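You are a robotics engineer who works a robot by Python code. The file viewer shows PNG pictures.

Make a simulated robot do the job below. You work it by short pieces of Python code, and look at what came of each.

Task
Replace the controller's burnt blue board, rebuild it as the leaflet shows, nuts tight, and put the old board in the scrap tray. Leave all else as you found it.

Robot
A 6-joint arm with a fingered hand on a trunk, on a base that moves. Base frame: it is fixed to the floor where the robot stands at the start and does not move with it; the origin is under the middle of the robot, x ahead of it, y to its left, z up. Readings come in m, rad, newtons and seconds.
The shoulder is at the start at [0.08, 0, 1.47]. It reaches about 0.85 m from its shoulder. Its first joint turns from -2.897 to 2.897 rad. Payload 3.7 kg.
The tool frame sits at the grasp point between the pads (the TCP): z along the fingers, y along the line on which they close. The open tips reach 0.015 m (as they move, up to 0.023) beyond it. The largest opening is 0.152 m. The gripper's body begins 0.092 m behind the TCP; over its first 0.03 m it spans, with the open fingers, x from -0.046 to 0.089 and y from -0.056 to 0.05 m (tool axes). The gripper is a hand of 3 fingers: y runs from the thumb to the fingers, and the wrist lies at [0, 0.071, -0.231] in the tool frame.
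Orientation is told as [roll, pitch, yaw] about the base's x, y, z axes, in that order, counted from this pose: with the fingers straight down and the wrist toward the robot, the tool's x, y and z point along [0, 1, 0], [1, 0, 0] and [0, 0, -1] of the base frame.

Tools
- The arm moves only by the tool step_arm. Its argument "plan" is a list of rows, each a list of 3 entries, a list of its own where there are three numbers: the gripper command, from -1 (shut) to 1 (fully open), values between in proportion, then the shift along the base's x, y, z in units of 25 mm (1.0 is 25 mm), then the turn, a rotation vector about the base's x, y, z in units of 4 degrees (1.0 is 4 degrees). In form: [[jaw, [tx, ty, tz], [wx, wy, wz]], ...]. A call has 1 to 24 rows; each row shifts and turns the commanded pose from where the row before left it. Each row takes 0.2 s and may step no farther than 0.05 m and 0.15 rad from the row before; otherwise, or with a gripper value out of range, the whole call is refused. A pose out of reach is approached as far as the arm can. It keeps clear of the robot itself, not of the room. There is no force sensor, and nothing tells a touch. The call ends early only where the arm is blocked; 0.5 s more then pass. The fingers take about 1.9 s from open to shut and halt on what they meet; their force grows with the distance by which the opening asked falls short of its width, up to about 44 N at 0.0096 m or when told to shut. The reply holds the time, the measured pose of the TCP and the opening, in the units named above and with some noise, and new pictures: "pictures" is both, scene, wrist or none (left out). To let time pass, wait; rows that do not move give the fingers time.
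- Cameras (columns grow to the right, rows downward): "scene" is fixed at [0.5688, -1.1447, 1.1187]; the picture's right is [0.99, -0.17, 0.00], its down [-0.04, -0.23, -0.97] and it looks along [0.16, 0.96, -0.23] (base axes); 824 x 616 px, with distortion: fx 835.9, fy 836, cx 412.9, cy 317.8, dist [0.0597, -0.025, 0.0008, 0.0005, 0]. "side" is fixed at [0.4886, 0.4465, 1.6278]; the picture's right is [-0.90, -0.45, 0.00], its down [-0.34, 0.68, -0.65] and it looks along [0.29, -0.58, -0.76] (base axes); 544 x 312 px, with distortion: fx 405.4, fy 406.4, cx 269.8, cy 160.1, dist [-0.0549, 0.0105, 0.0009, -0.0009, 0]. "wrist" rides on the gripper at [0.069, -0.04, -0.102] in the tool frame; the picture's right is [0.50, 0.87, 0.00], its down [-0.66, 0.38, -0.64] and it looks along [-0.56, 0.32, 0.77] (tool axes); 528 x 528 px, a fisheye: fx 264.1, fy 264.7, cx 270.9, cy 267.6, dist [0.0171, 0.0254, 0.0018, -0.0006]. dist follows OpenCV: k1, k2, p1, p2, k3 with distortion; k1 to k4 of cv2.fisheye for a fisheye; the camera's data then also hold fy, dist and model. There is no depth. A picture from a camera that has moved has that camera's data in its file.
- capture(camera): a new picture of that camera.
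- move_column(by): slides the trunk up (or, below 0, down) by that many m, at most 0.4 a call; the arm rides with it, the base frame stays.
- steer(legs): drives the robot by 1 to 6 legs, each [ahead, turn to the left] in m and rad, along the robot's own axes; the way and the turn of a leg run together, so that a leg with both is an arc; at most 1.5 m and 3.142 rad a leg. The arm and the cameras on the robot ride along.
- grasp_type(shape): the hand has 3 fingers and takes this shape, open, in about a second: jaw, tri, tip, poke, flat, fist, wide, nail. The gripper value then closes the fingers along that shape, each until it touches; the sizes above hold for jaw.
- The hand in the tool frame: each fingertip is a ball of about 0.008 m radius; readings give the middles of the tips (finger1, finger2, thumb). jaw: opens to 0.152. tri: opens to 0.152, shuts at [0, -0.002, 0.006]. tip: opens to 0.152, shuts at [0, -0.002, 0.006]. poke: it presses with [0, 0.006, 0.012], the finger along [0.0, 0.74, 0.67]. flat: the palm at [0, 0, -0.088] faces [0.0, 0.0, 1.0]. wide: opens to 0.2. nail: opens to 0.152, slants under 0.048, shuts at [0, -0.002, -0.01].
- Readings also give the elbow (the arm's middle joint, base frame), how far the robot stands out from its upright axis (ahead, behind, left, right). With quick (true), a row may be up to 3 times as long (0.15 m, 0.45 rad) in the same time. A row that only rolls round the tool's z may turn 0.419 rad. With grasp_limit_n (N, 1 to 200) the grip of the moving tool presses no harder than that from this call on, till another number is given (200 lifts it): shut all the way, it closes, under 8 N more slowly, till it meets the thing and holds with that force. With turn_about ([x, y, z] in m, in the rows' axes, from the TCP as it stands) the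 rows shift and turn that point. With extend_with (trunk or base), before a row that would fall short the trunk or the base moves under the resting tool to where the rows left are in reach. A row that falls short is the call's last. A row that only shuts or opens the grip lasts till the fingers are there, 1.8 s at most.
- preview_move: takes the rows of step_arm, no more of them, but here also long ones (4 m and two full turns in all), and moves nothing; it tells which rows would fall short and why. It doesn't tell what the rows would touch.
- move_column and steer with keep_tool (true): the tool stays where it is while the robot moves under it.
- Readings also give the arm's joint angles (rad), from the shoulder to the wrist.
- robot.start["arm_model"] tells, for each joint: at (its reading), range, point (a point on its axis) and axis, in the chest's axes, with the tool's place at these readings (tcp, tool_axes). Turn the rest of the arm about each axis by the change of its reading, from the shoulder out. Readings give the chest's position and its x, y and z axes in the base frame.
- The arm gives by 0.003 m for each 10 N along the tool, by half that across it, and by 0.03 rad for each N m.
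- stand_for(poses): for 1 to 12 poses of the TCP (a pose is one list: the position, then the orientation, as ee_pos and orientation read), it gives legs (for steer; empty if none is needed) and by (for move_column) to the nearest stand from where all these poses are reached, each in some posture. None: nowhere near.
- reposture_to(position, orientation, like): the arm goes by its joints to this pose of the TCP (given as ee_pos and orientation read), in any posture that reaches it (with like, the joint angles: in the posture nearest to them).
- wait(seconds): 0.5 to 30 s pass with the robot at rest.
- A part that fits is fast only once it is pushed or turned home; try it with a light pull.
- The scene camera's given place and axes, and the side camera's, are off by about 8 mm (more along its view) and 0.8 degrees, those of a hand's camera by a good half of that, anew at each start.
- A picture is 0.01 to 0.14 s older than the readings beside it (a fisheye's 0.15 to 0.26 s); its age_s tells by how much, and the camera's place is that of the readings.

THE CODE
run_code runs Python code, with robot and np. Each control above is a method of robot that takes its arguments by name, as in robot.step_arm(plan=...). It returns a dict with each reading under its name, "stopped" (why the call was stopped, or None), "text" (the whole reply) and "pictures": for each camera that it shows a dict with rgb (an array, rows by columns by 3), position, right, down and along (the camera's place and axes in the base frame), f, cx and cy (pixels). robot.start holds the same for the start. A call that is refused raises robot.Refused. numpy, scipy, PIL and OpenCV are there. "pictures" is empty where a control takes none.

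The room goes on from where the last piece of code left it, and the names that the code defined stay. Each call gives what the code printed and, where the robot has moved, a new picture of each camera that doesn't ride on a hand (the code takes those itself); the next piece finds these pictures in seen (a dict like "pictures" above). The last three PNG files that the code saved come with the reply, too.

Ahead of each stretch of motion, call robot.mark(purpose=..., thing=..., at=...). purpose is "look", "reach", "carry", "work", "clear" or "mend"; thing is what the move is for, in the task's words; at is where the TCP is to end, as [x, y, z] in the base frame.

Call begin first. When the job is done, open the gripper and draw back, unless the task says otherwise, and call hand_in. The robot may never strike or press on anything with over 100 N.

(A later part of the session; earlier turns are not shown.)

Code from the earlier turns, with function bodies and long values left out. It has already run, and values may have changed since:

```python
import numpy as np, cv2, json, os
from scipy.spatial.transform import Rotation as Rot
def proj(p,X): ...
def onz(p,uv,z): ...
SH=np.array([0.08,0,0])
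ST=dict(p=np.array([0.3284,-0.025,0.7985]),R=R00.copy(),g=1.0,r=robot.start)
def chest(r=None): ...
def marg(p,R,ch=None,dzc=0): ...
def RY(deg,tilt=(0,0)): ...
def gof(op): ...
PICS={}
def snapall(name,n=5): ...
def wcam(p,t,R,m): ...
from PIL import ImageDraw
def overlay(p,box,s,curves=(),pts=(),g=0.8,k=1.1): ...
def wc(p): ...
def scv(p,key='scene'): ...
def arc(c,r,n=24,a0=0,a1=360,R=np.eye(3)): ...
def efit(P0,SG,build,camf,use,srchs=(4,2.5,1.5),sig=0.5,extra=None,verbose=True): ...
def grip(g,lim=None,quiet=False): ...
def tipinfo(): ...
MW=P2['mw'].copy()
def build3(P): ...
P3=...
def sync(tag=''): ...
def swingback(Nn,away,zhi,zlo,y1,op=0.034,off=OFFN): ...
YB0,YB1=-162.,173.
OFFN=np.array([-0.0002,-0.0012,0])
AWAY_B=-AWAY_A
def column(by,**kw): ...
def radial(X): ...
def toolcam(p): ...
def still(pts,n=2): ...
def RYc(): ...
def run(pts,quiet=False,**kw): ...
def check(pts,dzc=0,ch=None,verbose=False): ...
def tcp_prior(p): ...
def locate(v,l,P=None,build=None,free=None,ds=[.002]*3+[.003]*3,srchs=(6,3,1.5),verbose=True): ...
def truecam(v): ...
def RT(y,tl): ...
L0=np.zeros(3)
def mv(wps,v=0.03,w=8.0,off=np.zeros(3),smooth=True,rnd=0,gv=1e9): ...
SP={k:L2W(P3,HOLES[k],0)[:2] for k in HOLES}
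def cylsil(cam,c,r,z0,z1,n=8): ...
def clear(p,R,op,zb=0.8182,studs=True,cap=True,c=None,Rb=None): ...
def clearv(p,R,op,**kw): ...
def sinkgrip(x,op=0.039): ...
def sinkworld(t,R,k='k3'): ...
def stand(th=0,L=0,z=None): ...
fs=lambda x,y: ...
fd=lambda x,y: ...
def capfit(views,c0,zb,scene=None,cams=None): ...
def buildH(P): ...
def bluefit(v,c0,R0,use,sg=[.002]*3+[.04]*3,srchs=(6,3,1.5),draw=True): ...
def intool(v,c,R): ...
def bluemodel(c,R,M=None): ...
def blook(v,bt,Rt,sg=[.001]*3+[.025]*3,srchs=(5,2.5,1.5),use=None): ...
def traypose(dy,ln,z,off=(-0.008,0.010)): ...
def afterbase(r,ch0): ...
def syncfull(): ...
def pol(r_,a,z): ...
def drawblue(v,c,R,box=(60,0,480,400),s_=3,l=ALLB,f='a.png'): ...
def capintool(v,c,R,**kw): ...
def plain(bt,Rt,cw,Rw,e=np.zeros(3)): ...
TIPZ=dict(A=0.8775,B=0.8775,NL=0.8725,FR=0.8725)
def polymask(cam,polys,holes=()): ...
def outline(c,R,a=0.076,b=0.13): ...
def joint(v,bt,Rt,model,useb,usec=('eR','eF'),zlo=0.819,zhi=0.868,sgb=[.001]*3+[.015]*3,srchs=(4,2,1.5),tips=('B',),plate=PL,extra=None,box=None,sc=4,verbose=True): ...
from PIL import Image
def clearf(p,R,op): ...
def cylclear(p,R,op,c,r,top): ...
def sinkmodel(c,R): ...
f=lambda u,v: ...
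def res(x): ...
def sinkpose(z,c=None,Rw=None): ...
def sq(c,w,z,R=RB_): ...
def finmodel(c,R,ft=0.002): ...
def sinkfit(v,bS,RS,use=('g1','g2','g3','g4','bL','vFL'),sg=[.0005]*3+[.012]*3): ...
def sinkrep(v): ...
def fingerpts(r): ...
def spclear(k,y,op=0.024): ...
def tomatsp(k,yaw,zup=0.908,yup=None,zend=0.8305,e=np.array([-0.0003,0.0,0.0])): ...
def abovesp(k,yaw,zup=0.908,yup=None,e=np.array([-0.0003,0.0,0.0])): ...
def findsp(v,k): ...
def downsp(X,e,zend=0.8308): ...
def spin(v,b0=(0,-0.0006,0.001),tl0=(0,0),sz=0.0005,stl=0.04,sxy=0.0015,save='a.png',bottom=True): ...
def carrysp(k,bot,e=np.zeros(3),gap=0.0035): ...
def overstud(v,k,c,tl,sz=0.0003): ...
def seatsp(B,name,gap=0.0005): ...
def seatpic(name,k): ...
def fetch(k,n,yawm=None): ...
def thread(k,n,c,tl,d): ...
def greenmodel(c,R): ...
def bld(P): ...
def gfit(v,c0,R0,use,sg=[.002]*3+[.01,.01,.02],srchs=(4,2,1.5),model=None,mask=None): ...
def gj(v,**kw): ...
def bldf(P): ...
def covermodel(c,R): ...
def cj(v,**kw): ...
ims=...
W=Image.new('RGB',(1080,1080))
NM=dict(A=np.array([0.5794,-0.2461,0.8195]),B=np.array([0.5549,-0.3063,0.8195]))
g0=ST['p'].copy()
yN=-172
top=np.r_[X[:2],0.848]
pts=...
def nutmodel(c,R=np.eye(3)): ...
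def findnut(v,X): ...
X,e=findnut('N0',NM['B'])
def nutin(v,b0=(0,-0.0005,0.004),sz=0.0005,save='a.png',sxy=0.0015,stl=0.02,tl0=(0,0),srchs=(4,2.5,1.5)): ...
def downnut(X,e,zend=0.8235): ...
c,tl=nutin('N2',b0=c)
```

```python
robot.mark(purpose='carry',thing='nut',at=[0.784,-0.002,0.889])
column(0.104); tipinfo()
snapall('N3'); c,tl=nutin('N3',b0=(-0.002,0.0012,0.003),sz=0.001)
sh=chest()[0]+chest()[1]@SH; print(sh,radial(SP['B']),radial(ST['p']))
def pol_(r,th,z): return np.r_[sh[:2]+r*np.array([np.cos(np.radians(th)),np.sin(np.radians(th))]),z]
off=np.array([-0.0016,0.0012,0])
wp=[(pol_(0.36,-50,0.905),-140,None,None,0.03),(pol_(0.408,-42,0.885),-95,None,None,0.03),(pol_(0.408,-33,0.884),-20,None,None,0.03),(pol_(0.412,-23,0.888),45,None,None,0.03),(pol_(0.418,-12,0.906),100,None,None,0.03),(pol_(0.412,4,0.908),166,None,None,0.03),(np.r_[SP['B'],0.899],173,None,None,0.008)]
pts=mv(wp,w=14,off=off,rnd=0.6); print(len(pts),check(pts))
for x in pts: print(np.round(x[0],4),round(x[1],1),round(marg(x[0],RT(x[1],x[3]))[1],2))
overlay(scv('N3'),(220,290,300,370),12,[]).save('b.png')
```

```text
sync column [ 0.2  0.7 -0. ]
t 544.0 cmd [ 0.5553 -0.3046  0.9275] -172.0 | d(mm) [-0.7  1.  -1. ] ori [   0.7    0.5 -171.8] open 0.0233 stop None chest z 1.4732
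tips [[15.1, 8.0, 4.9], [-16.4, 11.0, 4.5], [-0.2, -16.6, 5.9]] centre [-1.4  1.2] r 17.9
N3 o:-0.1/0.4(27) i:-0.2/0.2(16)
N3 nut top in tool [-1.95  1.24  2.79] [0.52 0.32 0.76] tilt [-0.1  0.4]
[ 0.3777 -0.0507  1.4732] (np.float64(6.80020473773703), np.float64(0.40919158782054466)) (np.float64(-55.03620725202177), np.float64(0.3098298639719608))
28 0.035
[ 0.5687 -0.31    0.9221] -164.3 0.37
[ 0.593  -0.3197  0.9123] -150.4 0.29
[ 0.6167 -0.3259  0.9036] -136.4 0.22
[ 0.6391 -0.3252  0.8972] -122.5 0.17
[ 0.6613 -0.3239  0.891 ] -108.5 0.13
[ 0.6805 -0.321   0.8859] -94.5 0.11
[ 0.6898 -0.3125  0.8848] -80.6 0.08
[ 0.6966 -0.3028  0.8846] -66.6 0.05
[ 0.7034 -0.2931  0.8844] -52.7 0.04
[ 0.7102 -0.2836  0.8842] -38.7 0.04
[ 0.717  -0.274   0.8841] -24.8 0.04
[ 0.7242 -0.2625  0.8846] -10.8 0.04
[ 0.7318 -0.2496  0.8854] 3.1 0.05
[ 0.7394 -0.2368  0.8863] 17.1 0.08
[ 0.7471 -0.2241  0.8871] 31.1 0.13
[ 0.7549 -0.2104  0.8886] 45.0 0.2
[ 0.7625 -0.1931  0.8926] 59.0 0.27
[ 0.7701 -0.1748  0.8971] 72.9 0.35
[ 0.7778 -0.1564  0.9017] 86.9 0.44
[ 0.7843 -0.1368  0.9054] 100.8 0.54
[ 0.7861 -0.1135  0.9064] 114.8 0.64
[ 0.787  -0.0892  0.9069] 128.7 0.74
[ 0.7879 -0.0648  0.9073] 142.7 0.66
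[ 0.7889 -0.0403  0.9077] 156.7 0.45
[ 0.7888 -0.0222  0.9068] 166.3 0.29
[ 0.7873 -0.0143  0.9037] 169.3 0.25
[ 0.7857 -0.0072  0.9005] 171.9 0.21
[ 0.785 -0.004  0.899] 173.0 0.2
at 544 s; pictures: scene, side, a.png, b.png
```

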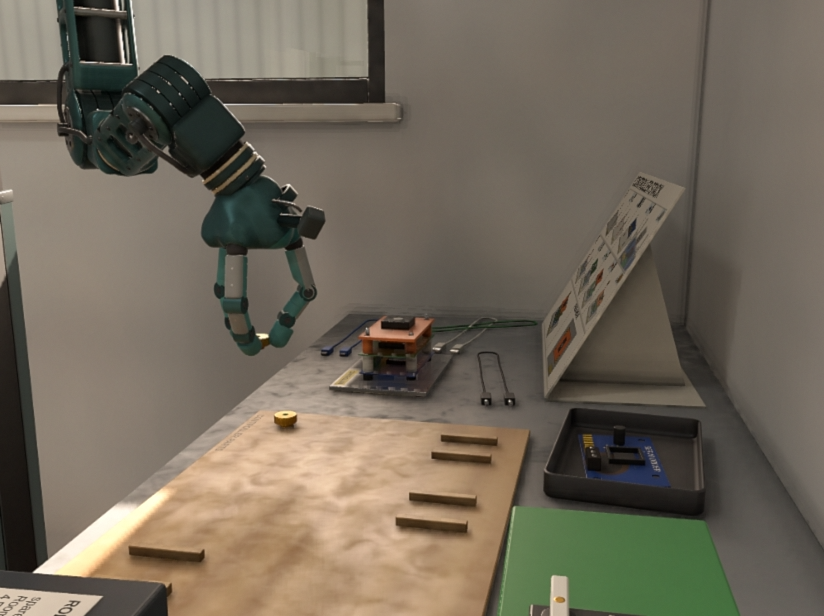

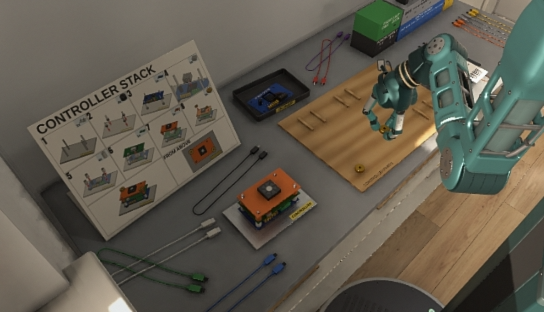

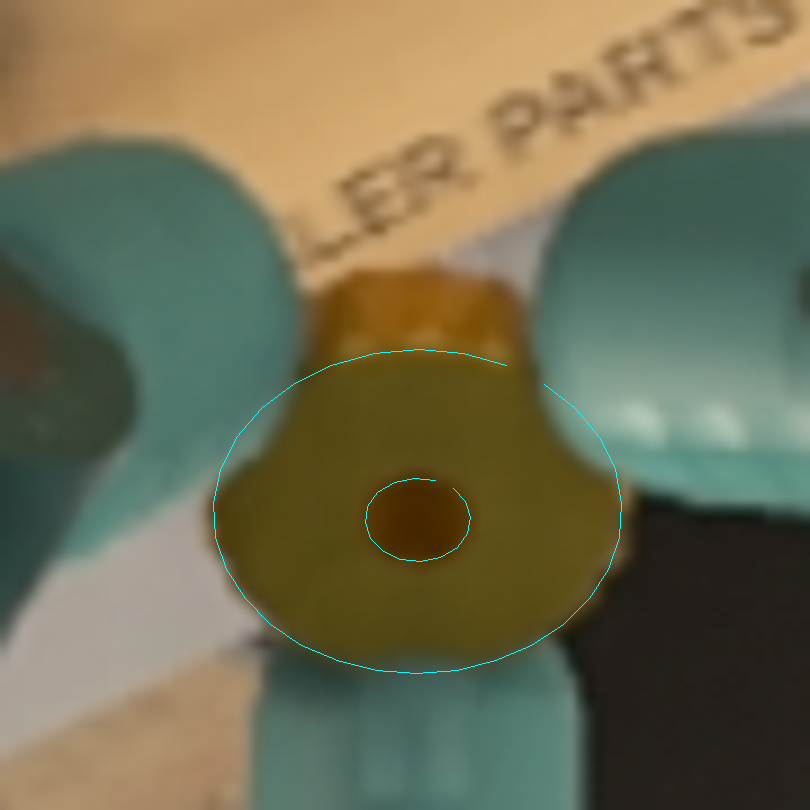

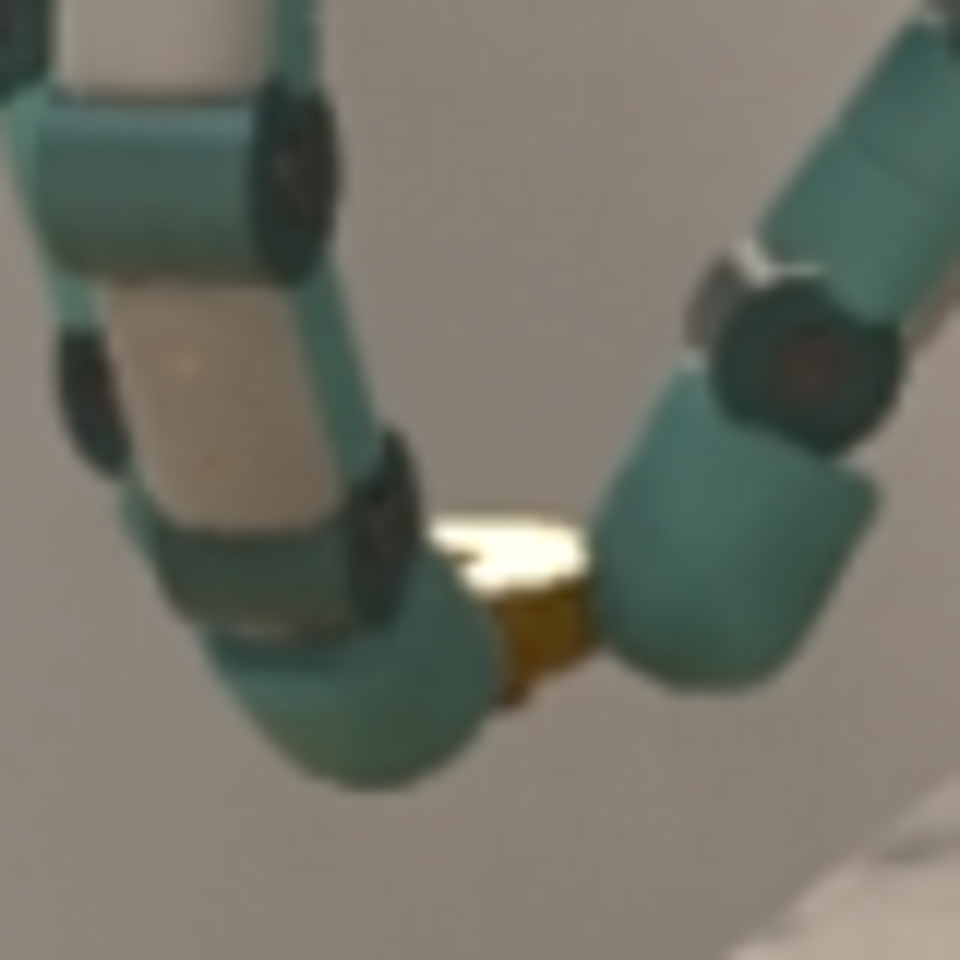

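```python
run(still(pts,3),quick=True); sync()
def nutover(v,k,c,sz=0.0006):
    PLn=['pF','pR','pN','pL','lR','lN','lFr','lNr']
    p=PICS[v]; t0,R0=tcp_prior(p); cam0=wcam(p,t0,R0,MW)
    Q,t,R=locate(v,PLn,P3,build3,ds=[.002]*3+[.003,.003,.005])
    c,tl=nutin(v,b0=c,sz=sz,save='c.png'); T=t+R@c
    print('nut top - stud',np.round((T[:2]-SP[k])*1000,2),'top z',round(T[2],4),'rise',round((T[2]-0.8813)*1000,2))
    cam=truecam(v); W=build3(P3); cv=[arc(T,0.012,30)[0],(arc([*SP[k],TIPZ[k]],0.0016,12)[0],(255,255,0)),(arc([*SP[k],0.8677],0.00375,12)[0],(255,255,0))]+[(W[j][0],(255,0,255)) for j in PLn]
    u=proj(cam,T)[0].astype(int); overlay(cam,(u[0]-130,u[1]-150,u[0]+130,u[1]+90),4,cv).save('a.png')
    cs=scv(v); u=proj(cs,T)[0].astype(int); s=cylsil(cs,SP[k],0.003,0.868,TIPZ[k]-0.001,4)[0]
    overlay(cs,(u[0]-30,u[1]-22,u[0]+30,u[1]+33),16,[(s[:4],(255,255,0)),(s[4:],(255,255,0)),arc(T,0.012,30)[0]]).save('b.png')
    return c,T
snapall('N4'); c,T=nutover('N4','B',(-0.0017,0.0011,0.0025))
```

```text
t 551.1 cmd [ 0.785 -0.004  0.899] 173.0 | d(mm) [-0.6  0.4 -0.5] ori [  0.3   0.6 173.2] open 0.0226 stop None chest z 1.4753
sync  [-0.6 -0.3  0.2]
N4 pF:-0.0/0.1(20) pR:-0.0/0.0(14) pN:-0.1/0.8(4) pL:0.0/0.3(5) lN:-0.2/0.2(2)
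N4 true-cmd mm [-0.14 -0.15  0.7 ] +- [0.33 0.46 0.49] rot deg [-0.29 -0.31  0.22]
N4 o:0.2/0.4(22) i:-0.2/0.2(16)
N4 nut top in tool [-1.92  1.24  2.54] [0.39 0.26 0.53] tilt [0.3 0.4]
nut top - stud [-0.74 -0.16] top z 0.8973 rise 16.03
at 551 s; pictures: scene, side, c.png, a.png, b.png
```

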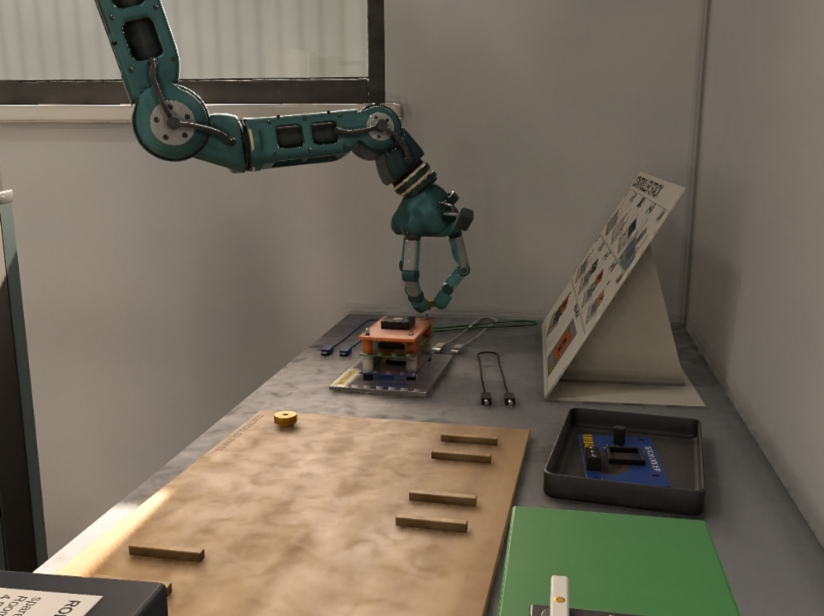

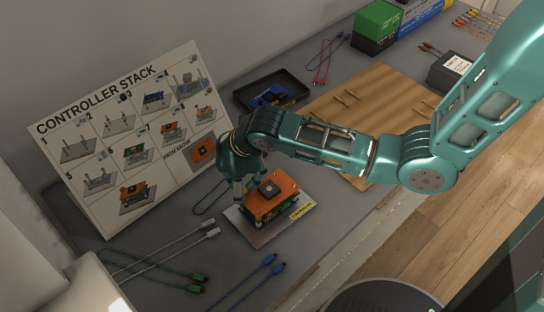

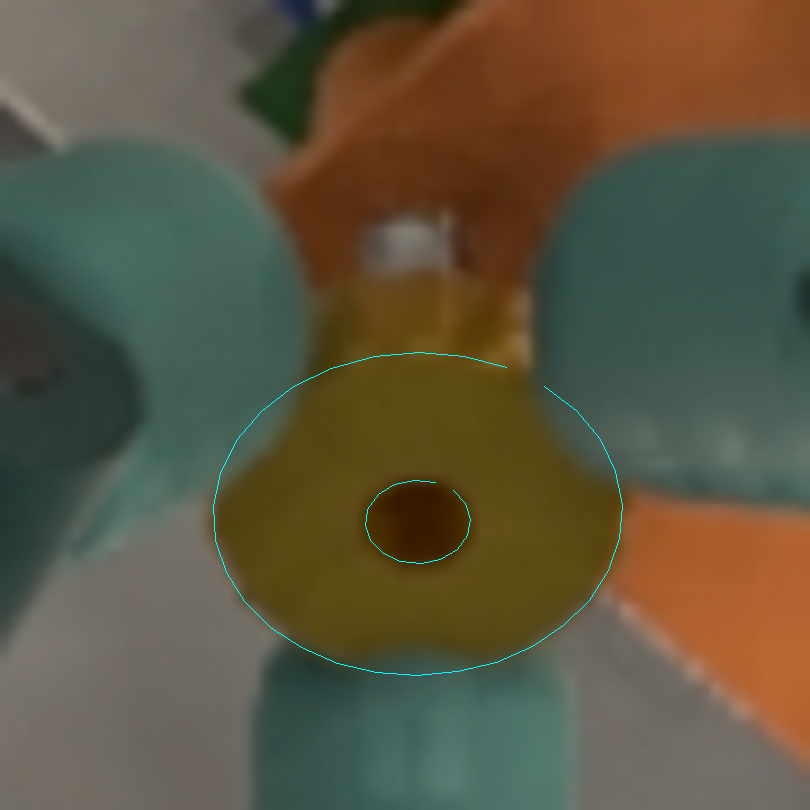

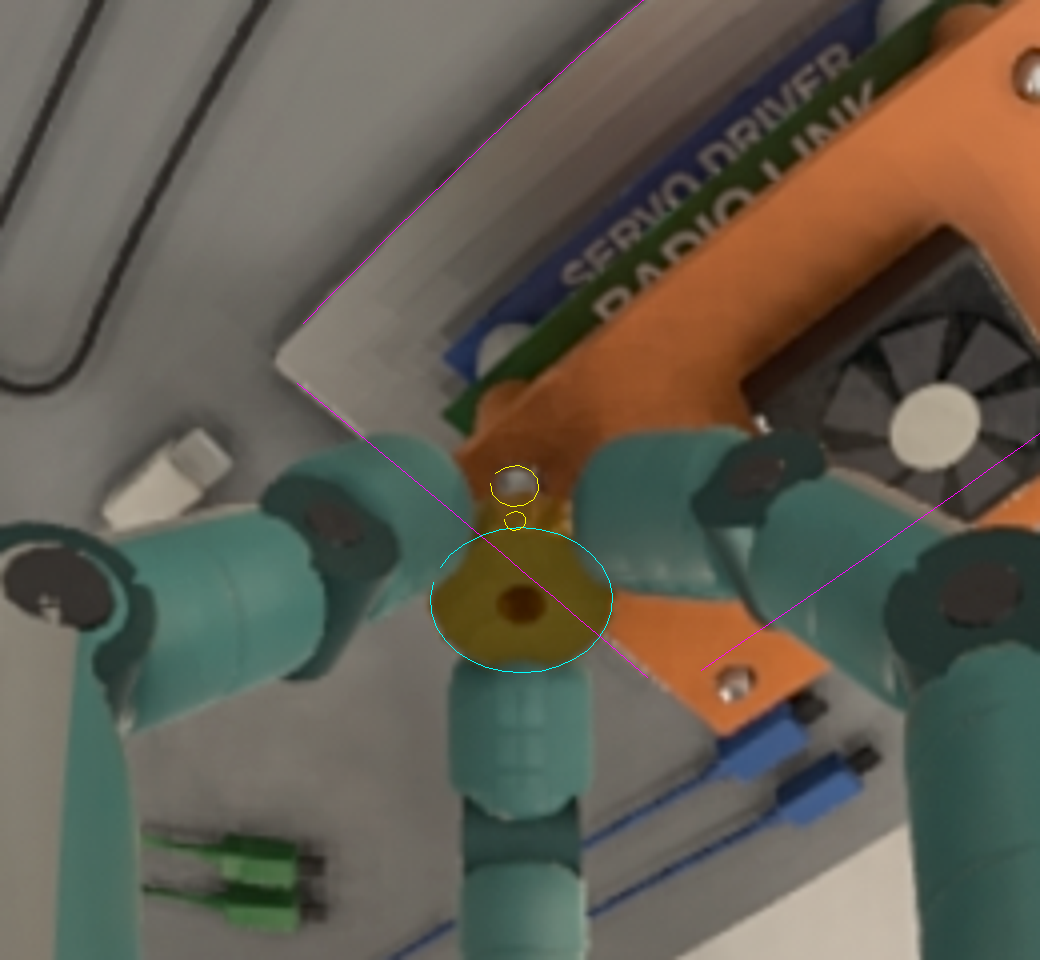

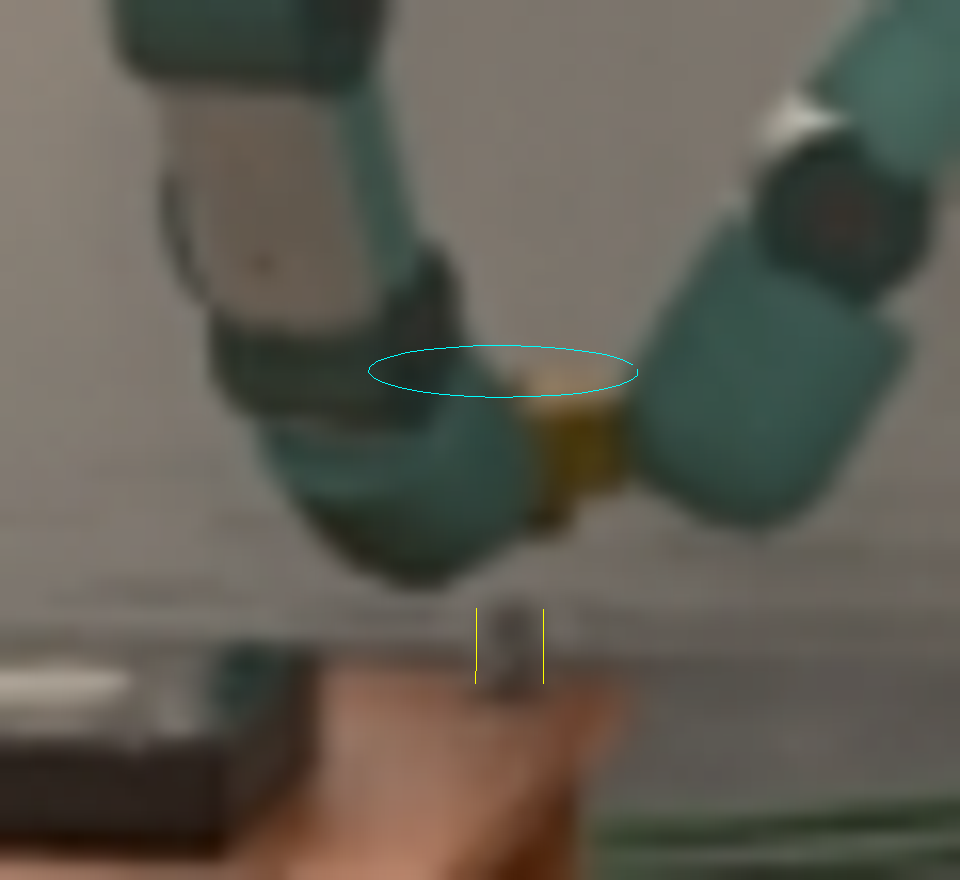

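```python
p0=ST['p']+[0.0005,0.0,0]
run(still(mv([(p0+[0,0,-0.003],None,None,None,0.002),(p0+[0,0,-0.0120],None,None,None,0.0018)],smooth=False),2))
snapall('N5'); c5,T=nutover('N5','B',c,sz=0.001); tipinfo()
```

```text
t 553.5 cmd [ 0.7849 -0.0043  0.8872] 173.0 | d(mm) [0.6 0.3 2.2] ori [  0.3   0.6 173.2] open 0.0224 stop None chest z 1.4752
N5 pF:0.0/0.1(20) pR:0.1/0.2(14) pN:0.6/0.6(2) pL:0.1/0.2(5) lN:-0.1/0.1(4)
N5 true-cmd mm [-0.06 -0.69  0.24] +- [0.29 0.46 0.53] rot deg [-0.34 -0.39  0.22]
N5 o:0.1/0.2(24) i:-0.3/0.3(16)
N5 nut top in tool [-1.84  1.26  2.39] [0.5  0.33 0.73] tilt [0.2 0.2]
nut top - stud [-0.19 -0.77] top z 0.885 rise 3.71
tips [[14.1, 7.5, 4.5], [-18.5, 10.2, 5.8], [-0.2, -16.6, 5.9]] centre [-2.8  1.3] r 18.0
at 553 s; pictures: scene, side, c.png, a.png, b.png
```

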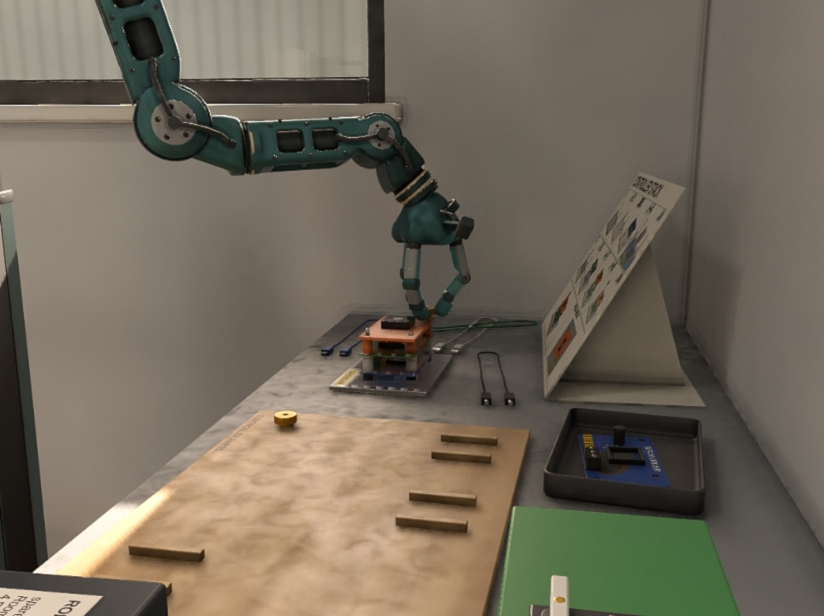

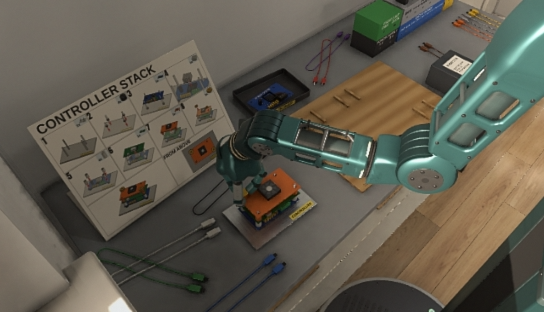

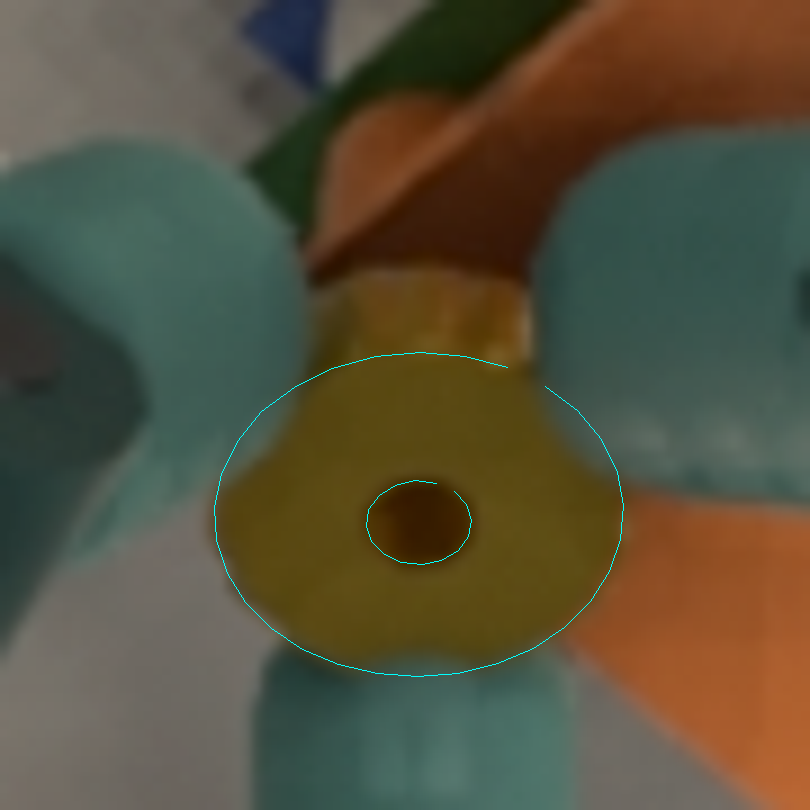

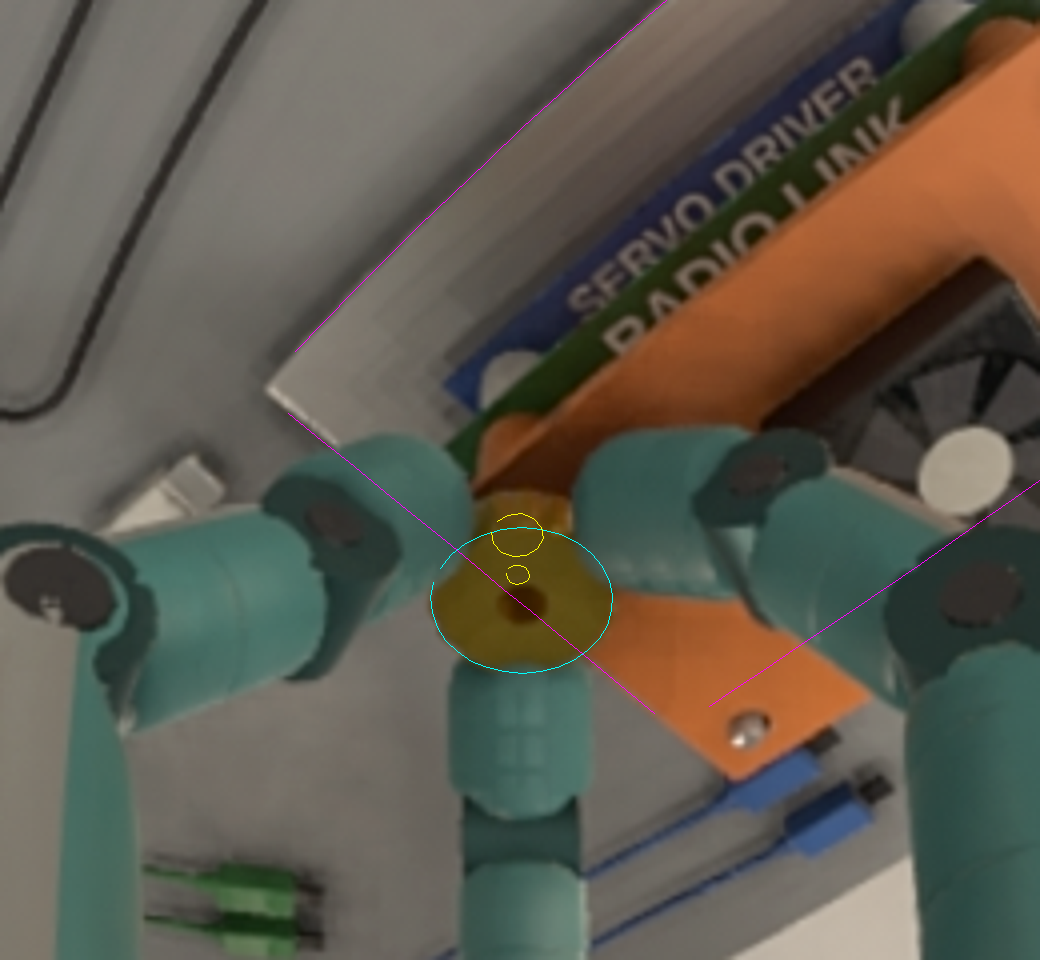

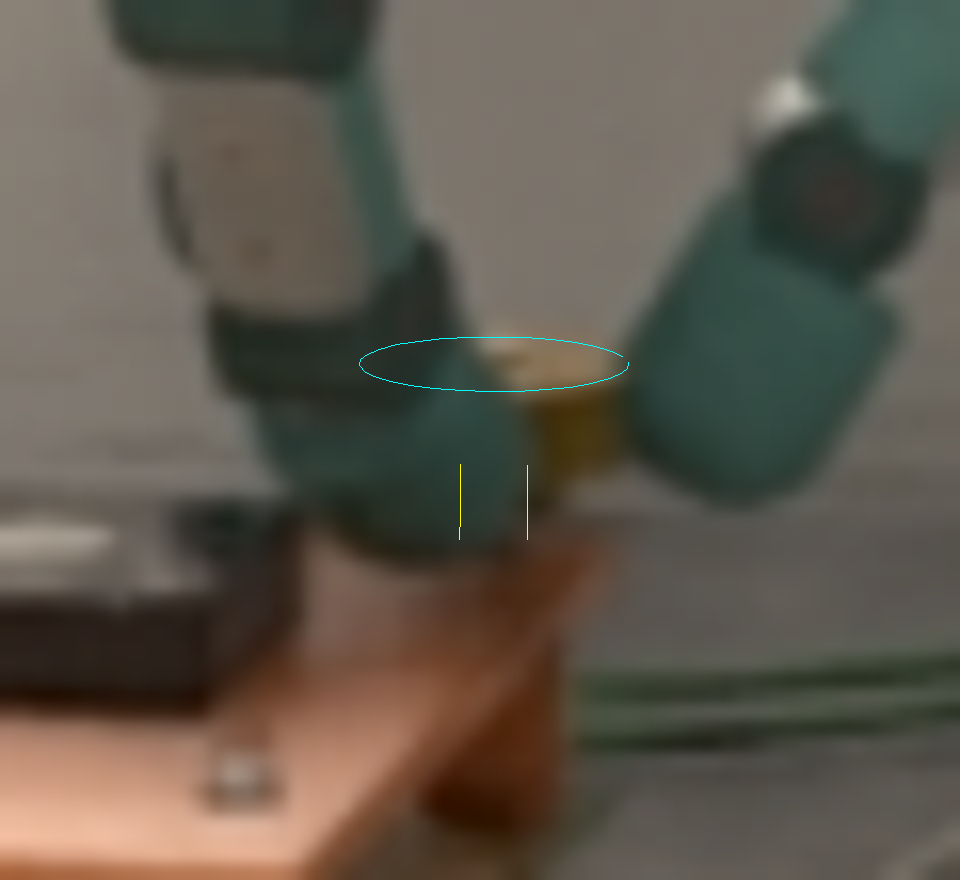

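```python
robot.mark(purpose='work',thing='nut',at=[float(SP['B'][0]),float(SP['B'][1]),0.885])
off=np.array([-0.0018,0.0012,0]); g0=ST['p']+RYc()@off; print(g0,SP['B'])
Nc=np.r_[g0[:2]+[-0.0001,0.0004],0]
pts=mv([(Nc+[0,0,g0[2]-0.0011],165,None,None,0.002),(Nc+[-0.0004,0,g0[2]-0.0018],-162,None,None)],w=8.2,off=off); print(len(pts),check(pts))
run(still(pts,2)); sync('stroke'); tipinfo()
snapall('N6'); c6,T=nutover('N6','B',c5,sz=0.001)
```

```text
[ 0.7839 -0.0024  0.8872] [ 0.784  -0.0022]
42 0.059
t 563.2 cmd [ 0.7851 -0.0033  0.8854] -162.0 | d(mm) [ 0.6 -0.9  2.1] ori [   0.4    0.7 -162.2] open 0.023 stop None chest z 1.4751
tips [[14.1, 7.5, 4.5], [-18.0, 10.0, 5.0], [0.2, -16.9, 4.6]] centre [-2.6  0.8] r 17.9
N6 pF:-0.0/0.2(20) pR:-0.1/0.1(6) pL:-0.0/0.2(6)
N6 true-cmd mm [ 1.22 -0.84  1.68] +- [0.32 0.43 0.51] rot deg [-0.12 -0.52  0.07]
N6 o:0.1/0.3(24) i:-0.2/0.2(16)
N6 nut top in tool [-1.92  1.59  2.4 ] [0.53 0.32 0.77] tilt [-0.1 -0. ]
nut top - stud [ 0.25 -0.57] top z 0.8846 rise 3.34
at 563 s; pictures: scene, side, c.png, a.png, b.png
```

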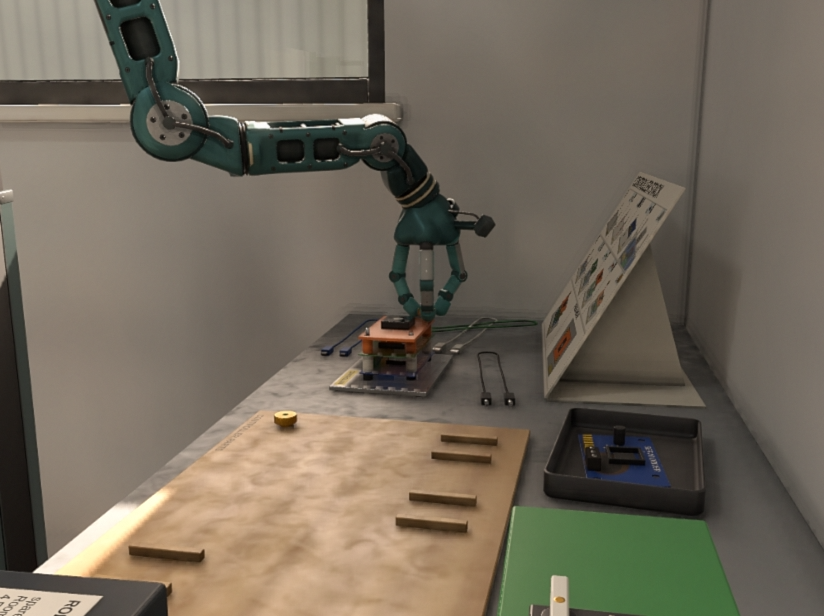

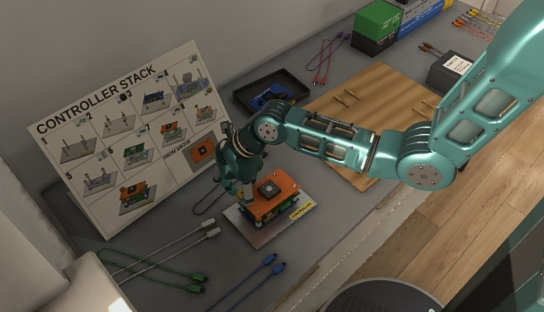

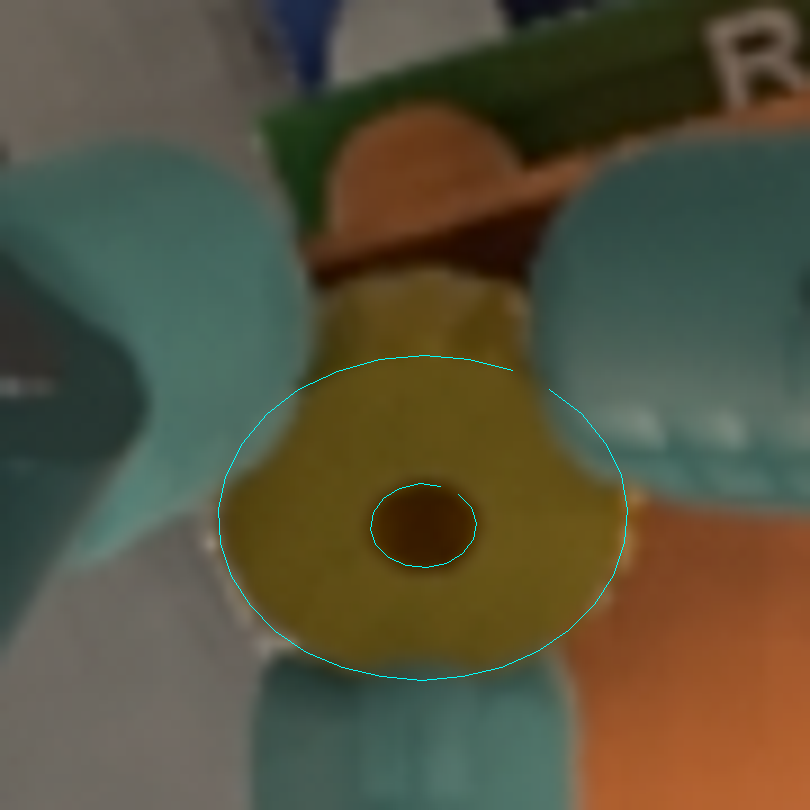

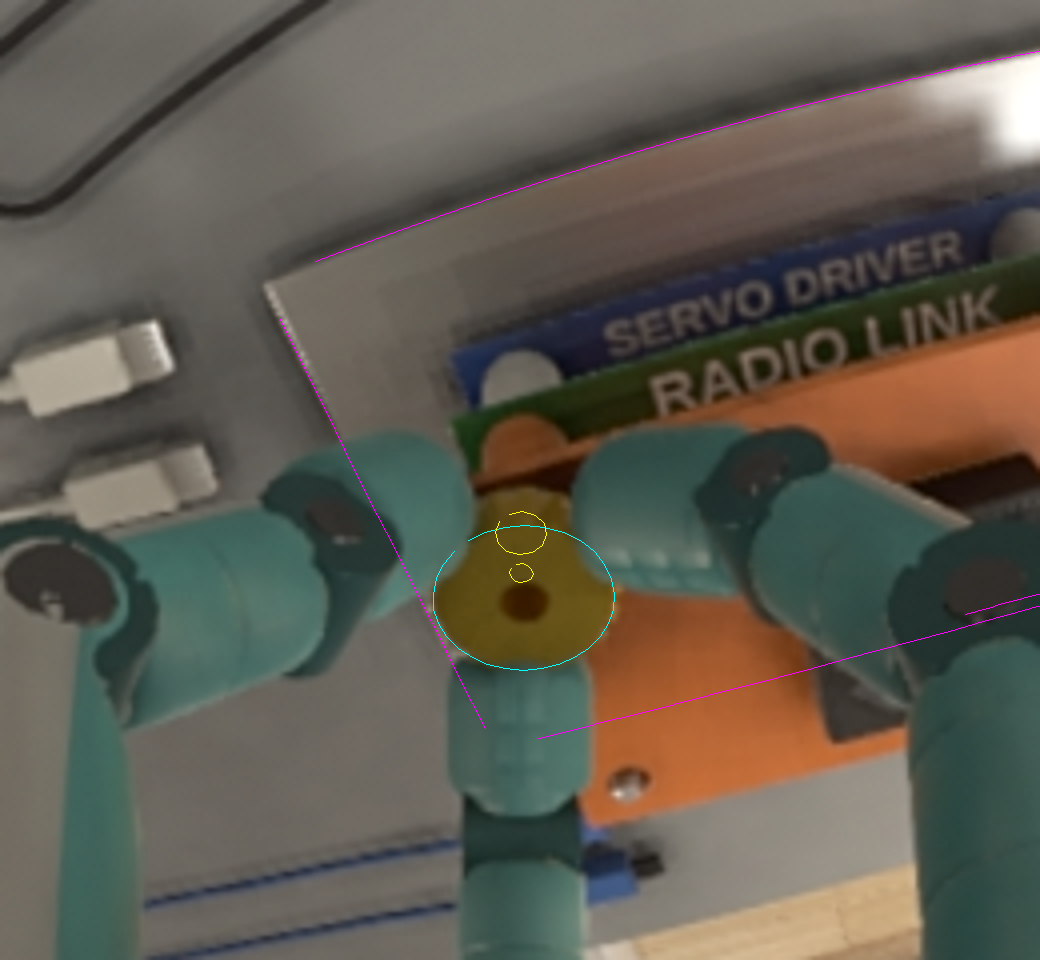

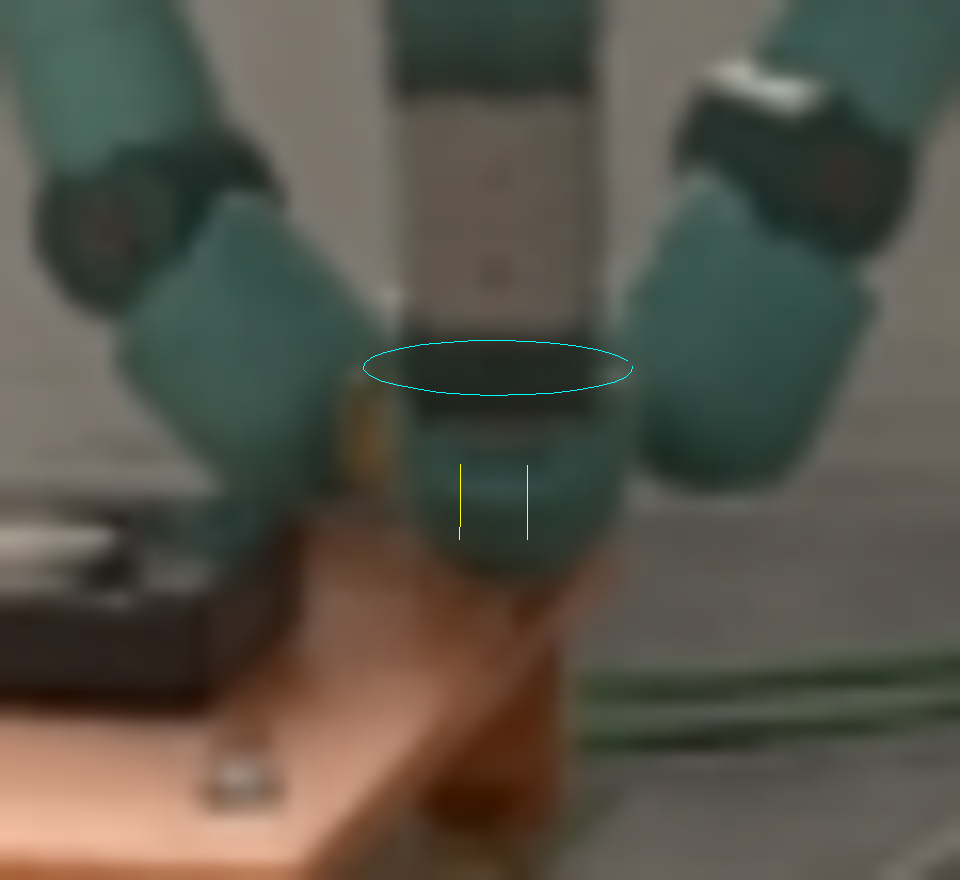

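```python
ST['tilt']=np.zeros(3)
NBc=np.array([0.7840,-0.0016])
swingback(NBc,AWAY_B,0.8915,0.8868,173,off=OFFN)
run([(ST['p'],ST['yaw'],ST['g'],ST['tilt'])],quiet=True) if False else None
snapall('N7',8); c7,T=nutover('N7','B',(0,-0.001,0.003),sz=0.001)
def strip(keys,box=(418,302,444,326),s=16):
    W=Image.new('RGB',((box[2]-box[0])*s*min(len(keys),3),(box[3]-box[1])*s*((len(keys)+2)//3)))
    for i,k in enumerate(keys):
        m=overlay(scv(k),box,s,[],g=0.7,k=1.3); d=ImageDraw.Draw(m); d.text((4,4),k)
        for y in range(box[1],box[3],2): d.line([0,(y-box[1]+.5)*s,8,(y-box[1]+.5)*s],fill=(0,255,255))
        W.paste(m,(m.width*(i%3),m.height*(i//3)))
    return W
strip(['a0','b2','b3','N5','N7','b4']).save('b.png')
```

```text
24 0.029
t 569.8 cmd [ 0.7828 -0.0017  0.8868] 173.0 | d(mm) [ 1.3 -0.1  1.2] ori [  0.5   0.3 173.3] open 0.0333 stop None chest z 1.474
sync swing [0.4 0.3 0.3]
N7 pF:-0.1/0.4(20) pR:-0.0/0.2(13) pN:-1.3/1.3(2) pL:-0.0/0.2(7) lN:0.2/0.2(1)
N7 true-cmd mm [-0.22  1.28  0.97] +- [0.34 0.49 0.53] rot deg [-0.32 -0.17 -0.42]
N7 o:0.2/0.3(30) i:-0.2/0.3(15)
N7 nut top in tool [ 1.71 -1.04  3.29] [0.47 0.3  0.74] tilt [0.5 0.6]
nut top - stud [-0.19  0.37] top z 0.8848 rise 3.5
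at 570 s; pictures: scene, side, c.png, a.png, b.png
```

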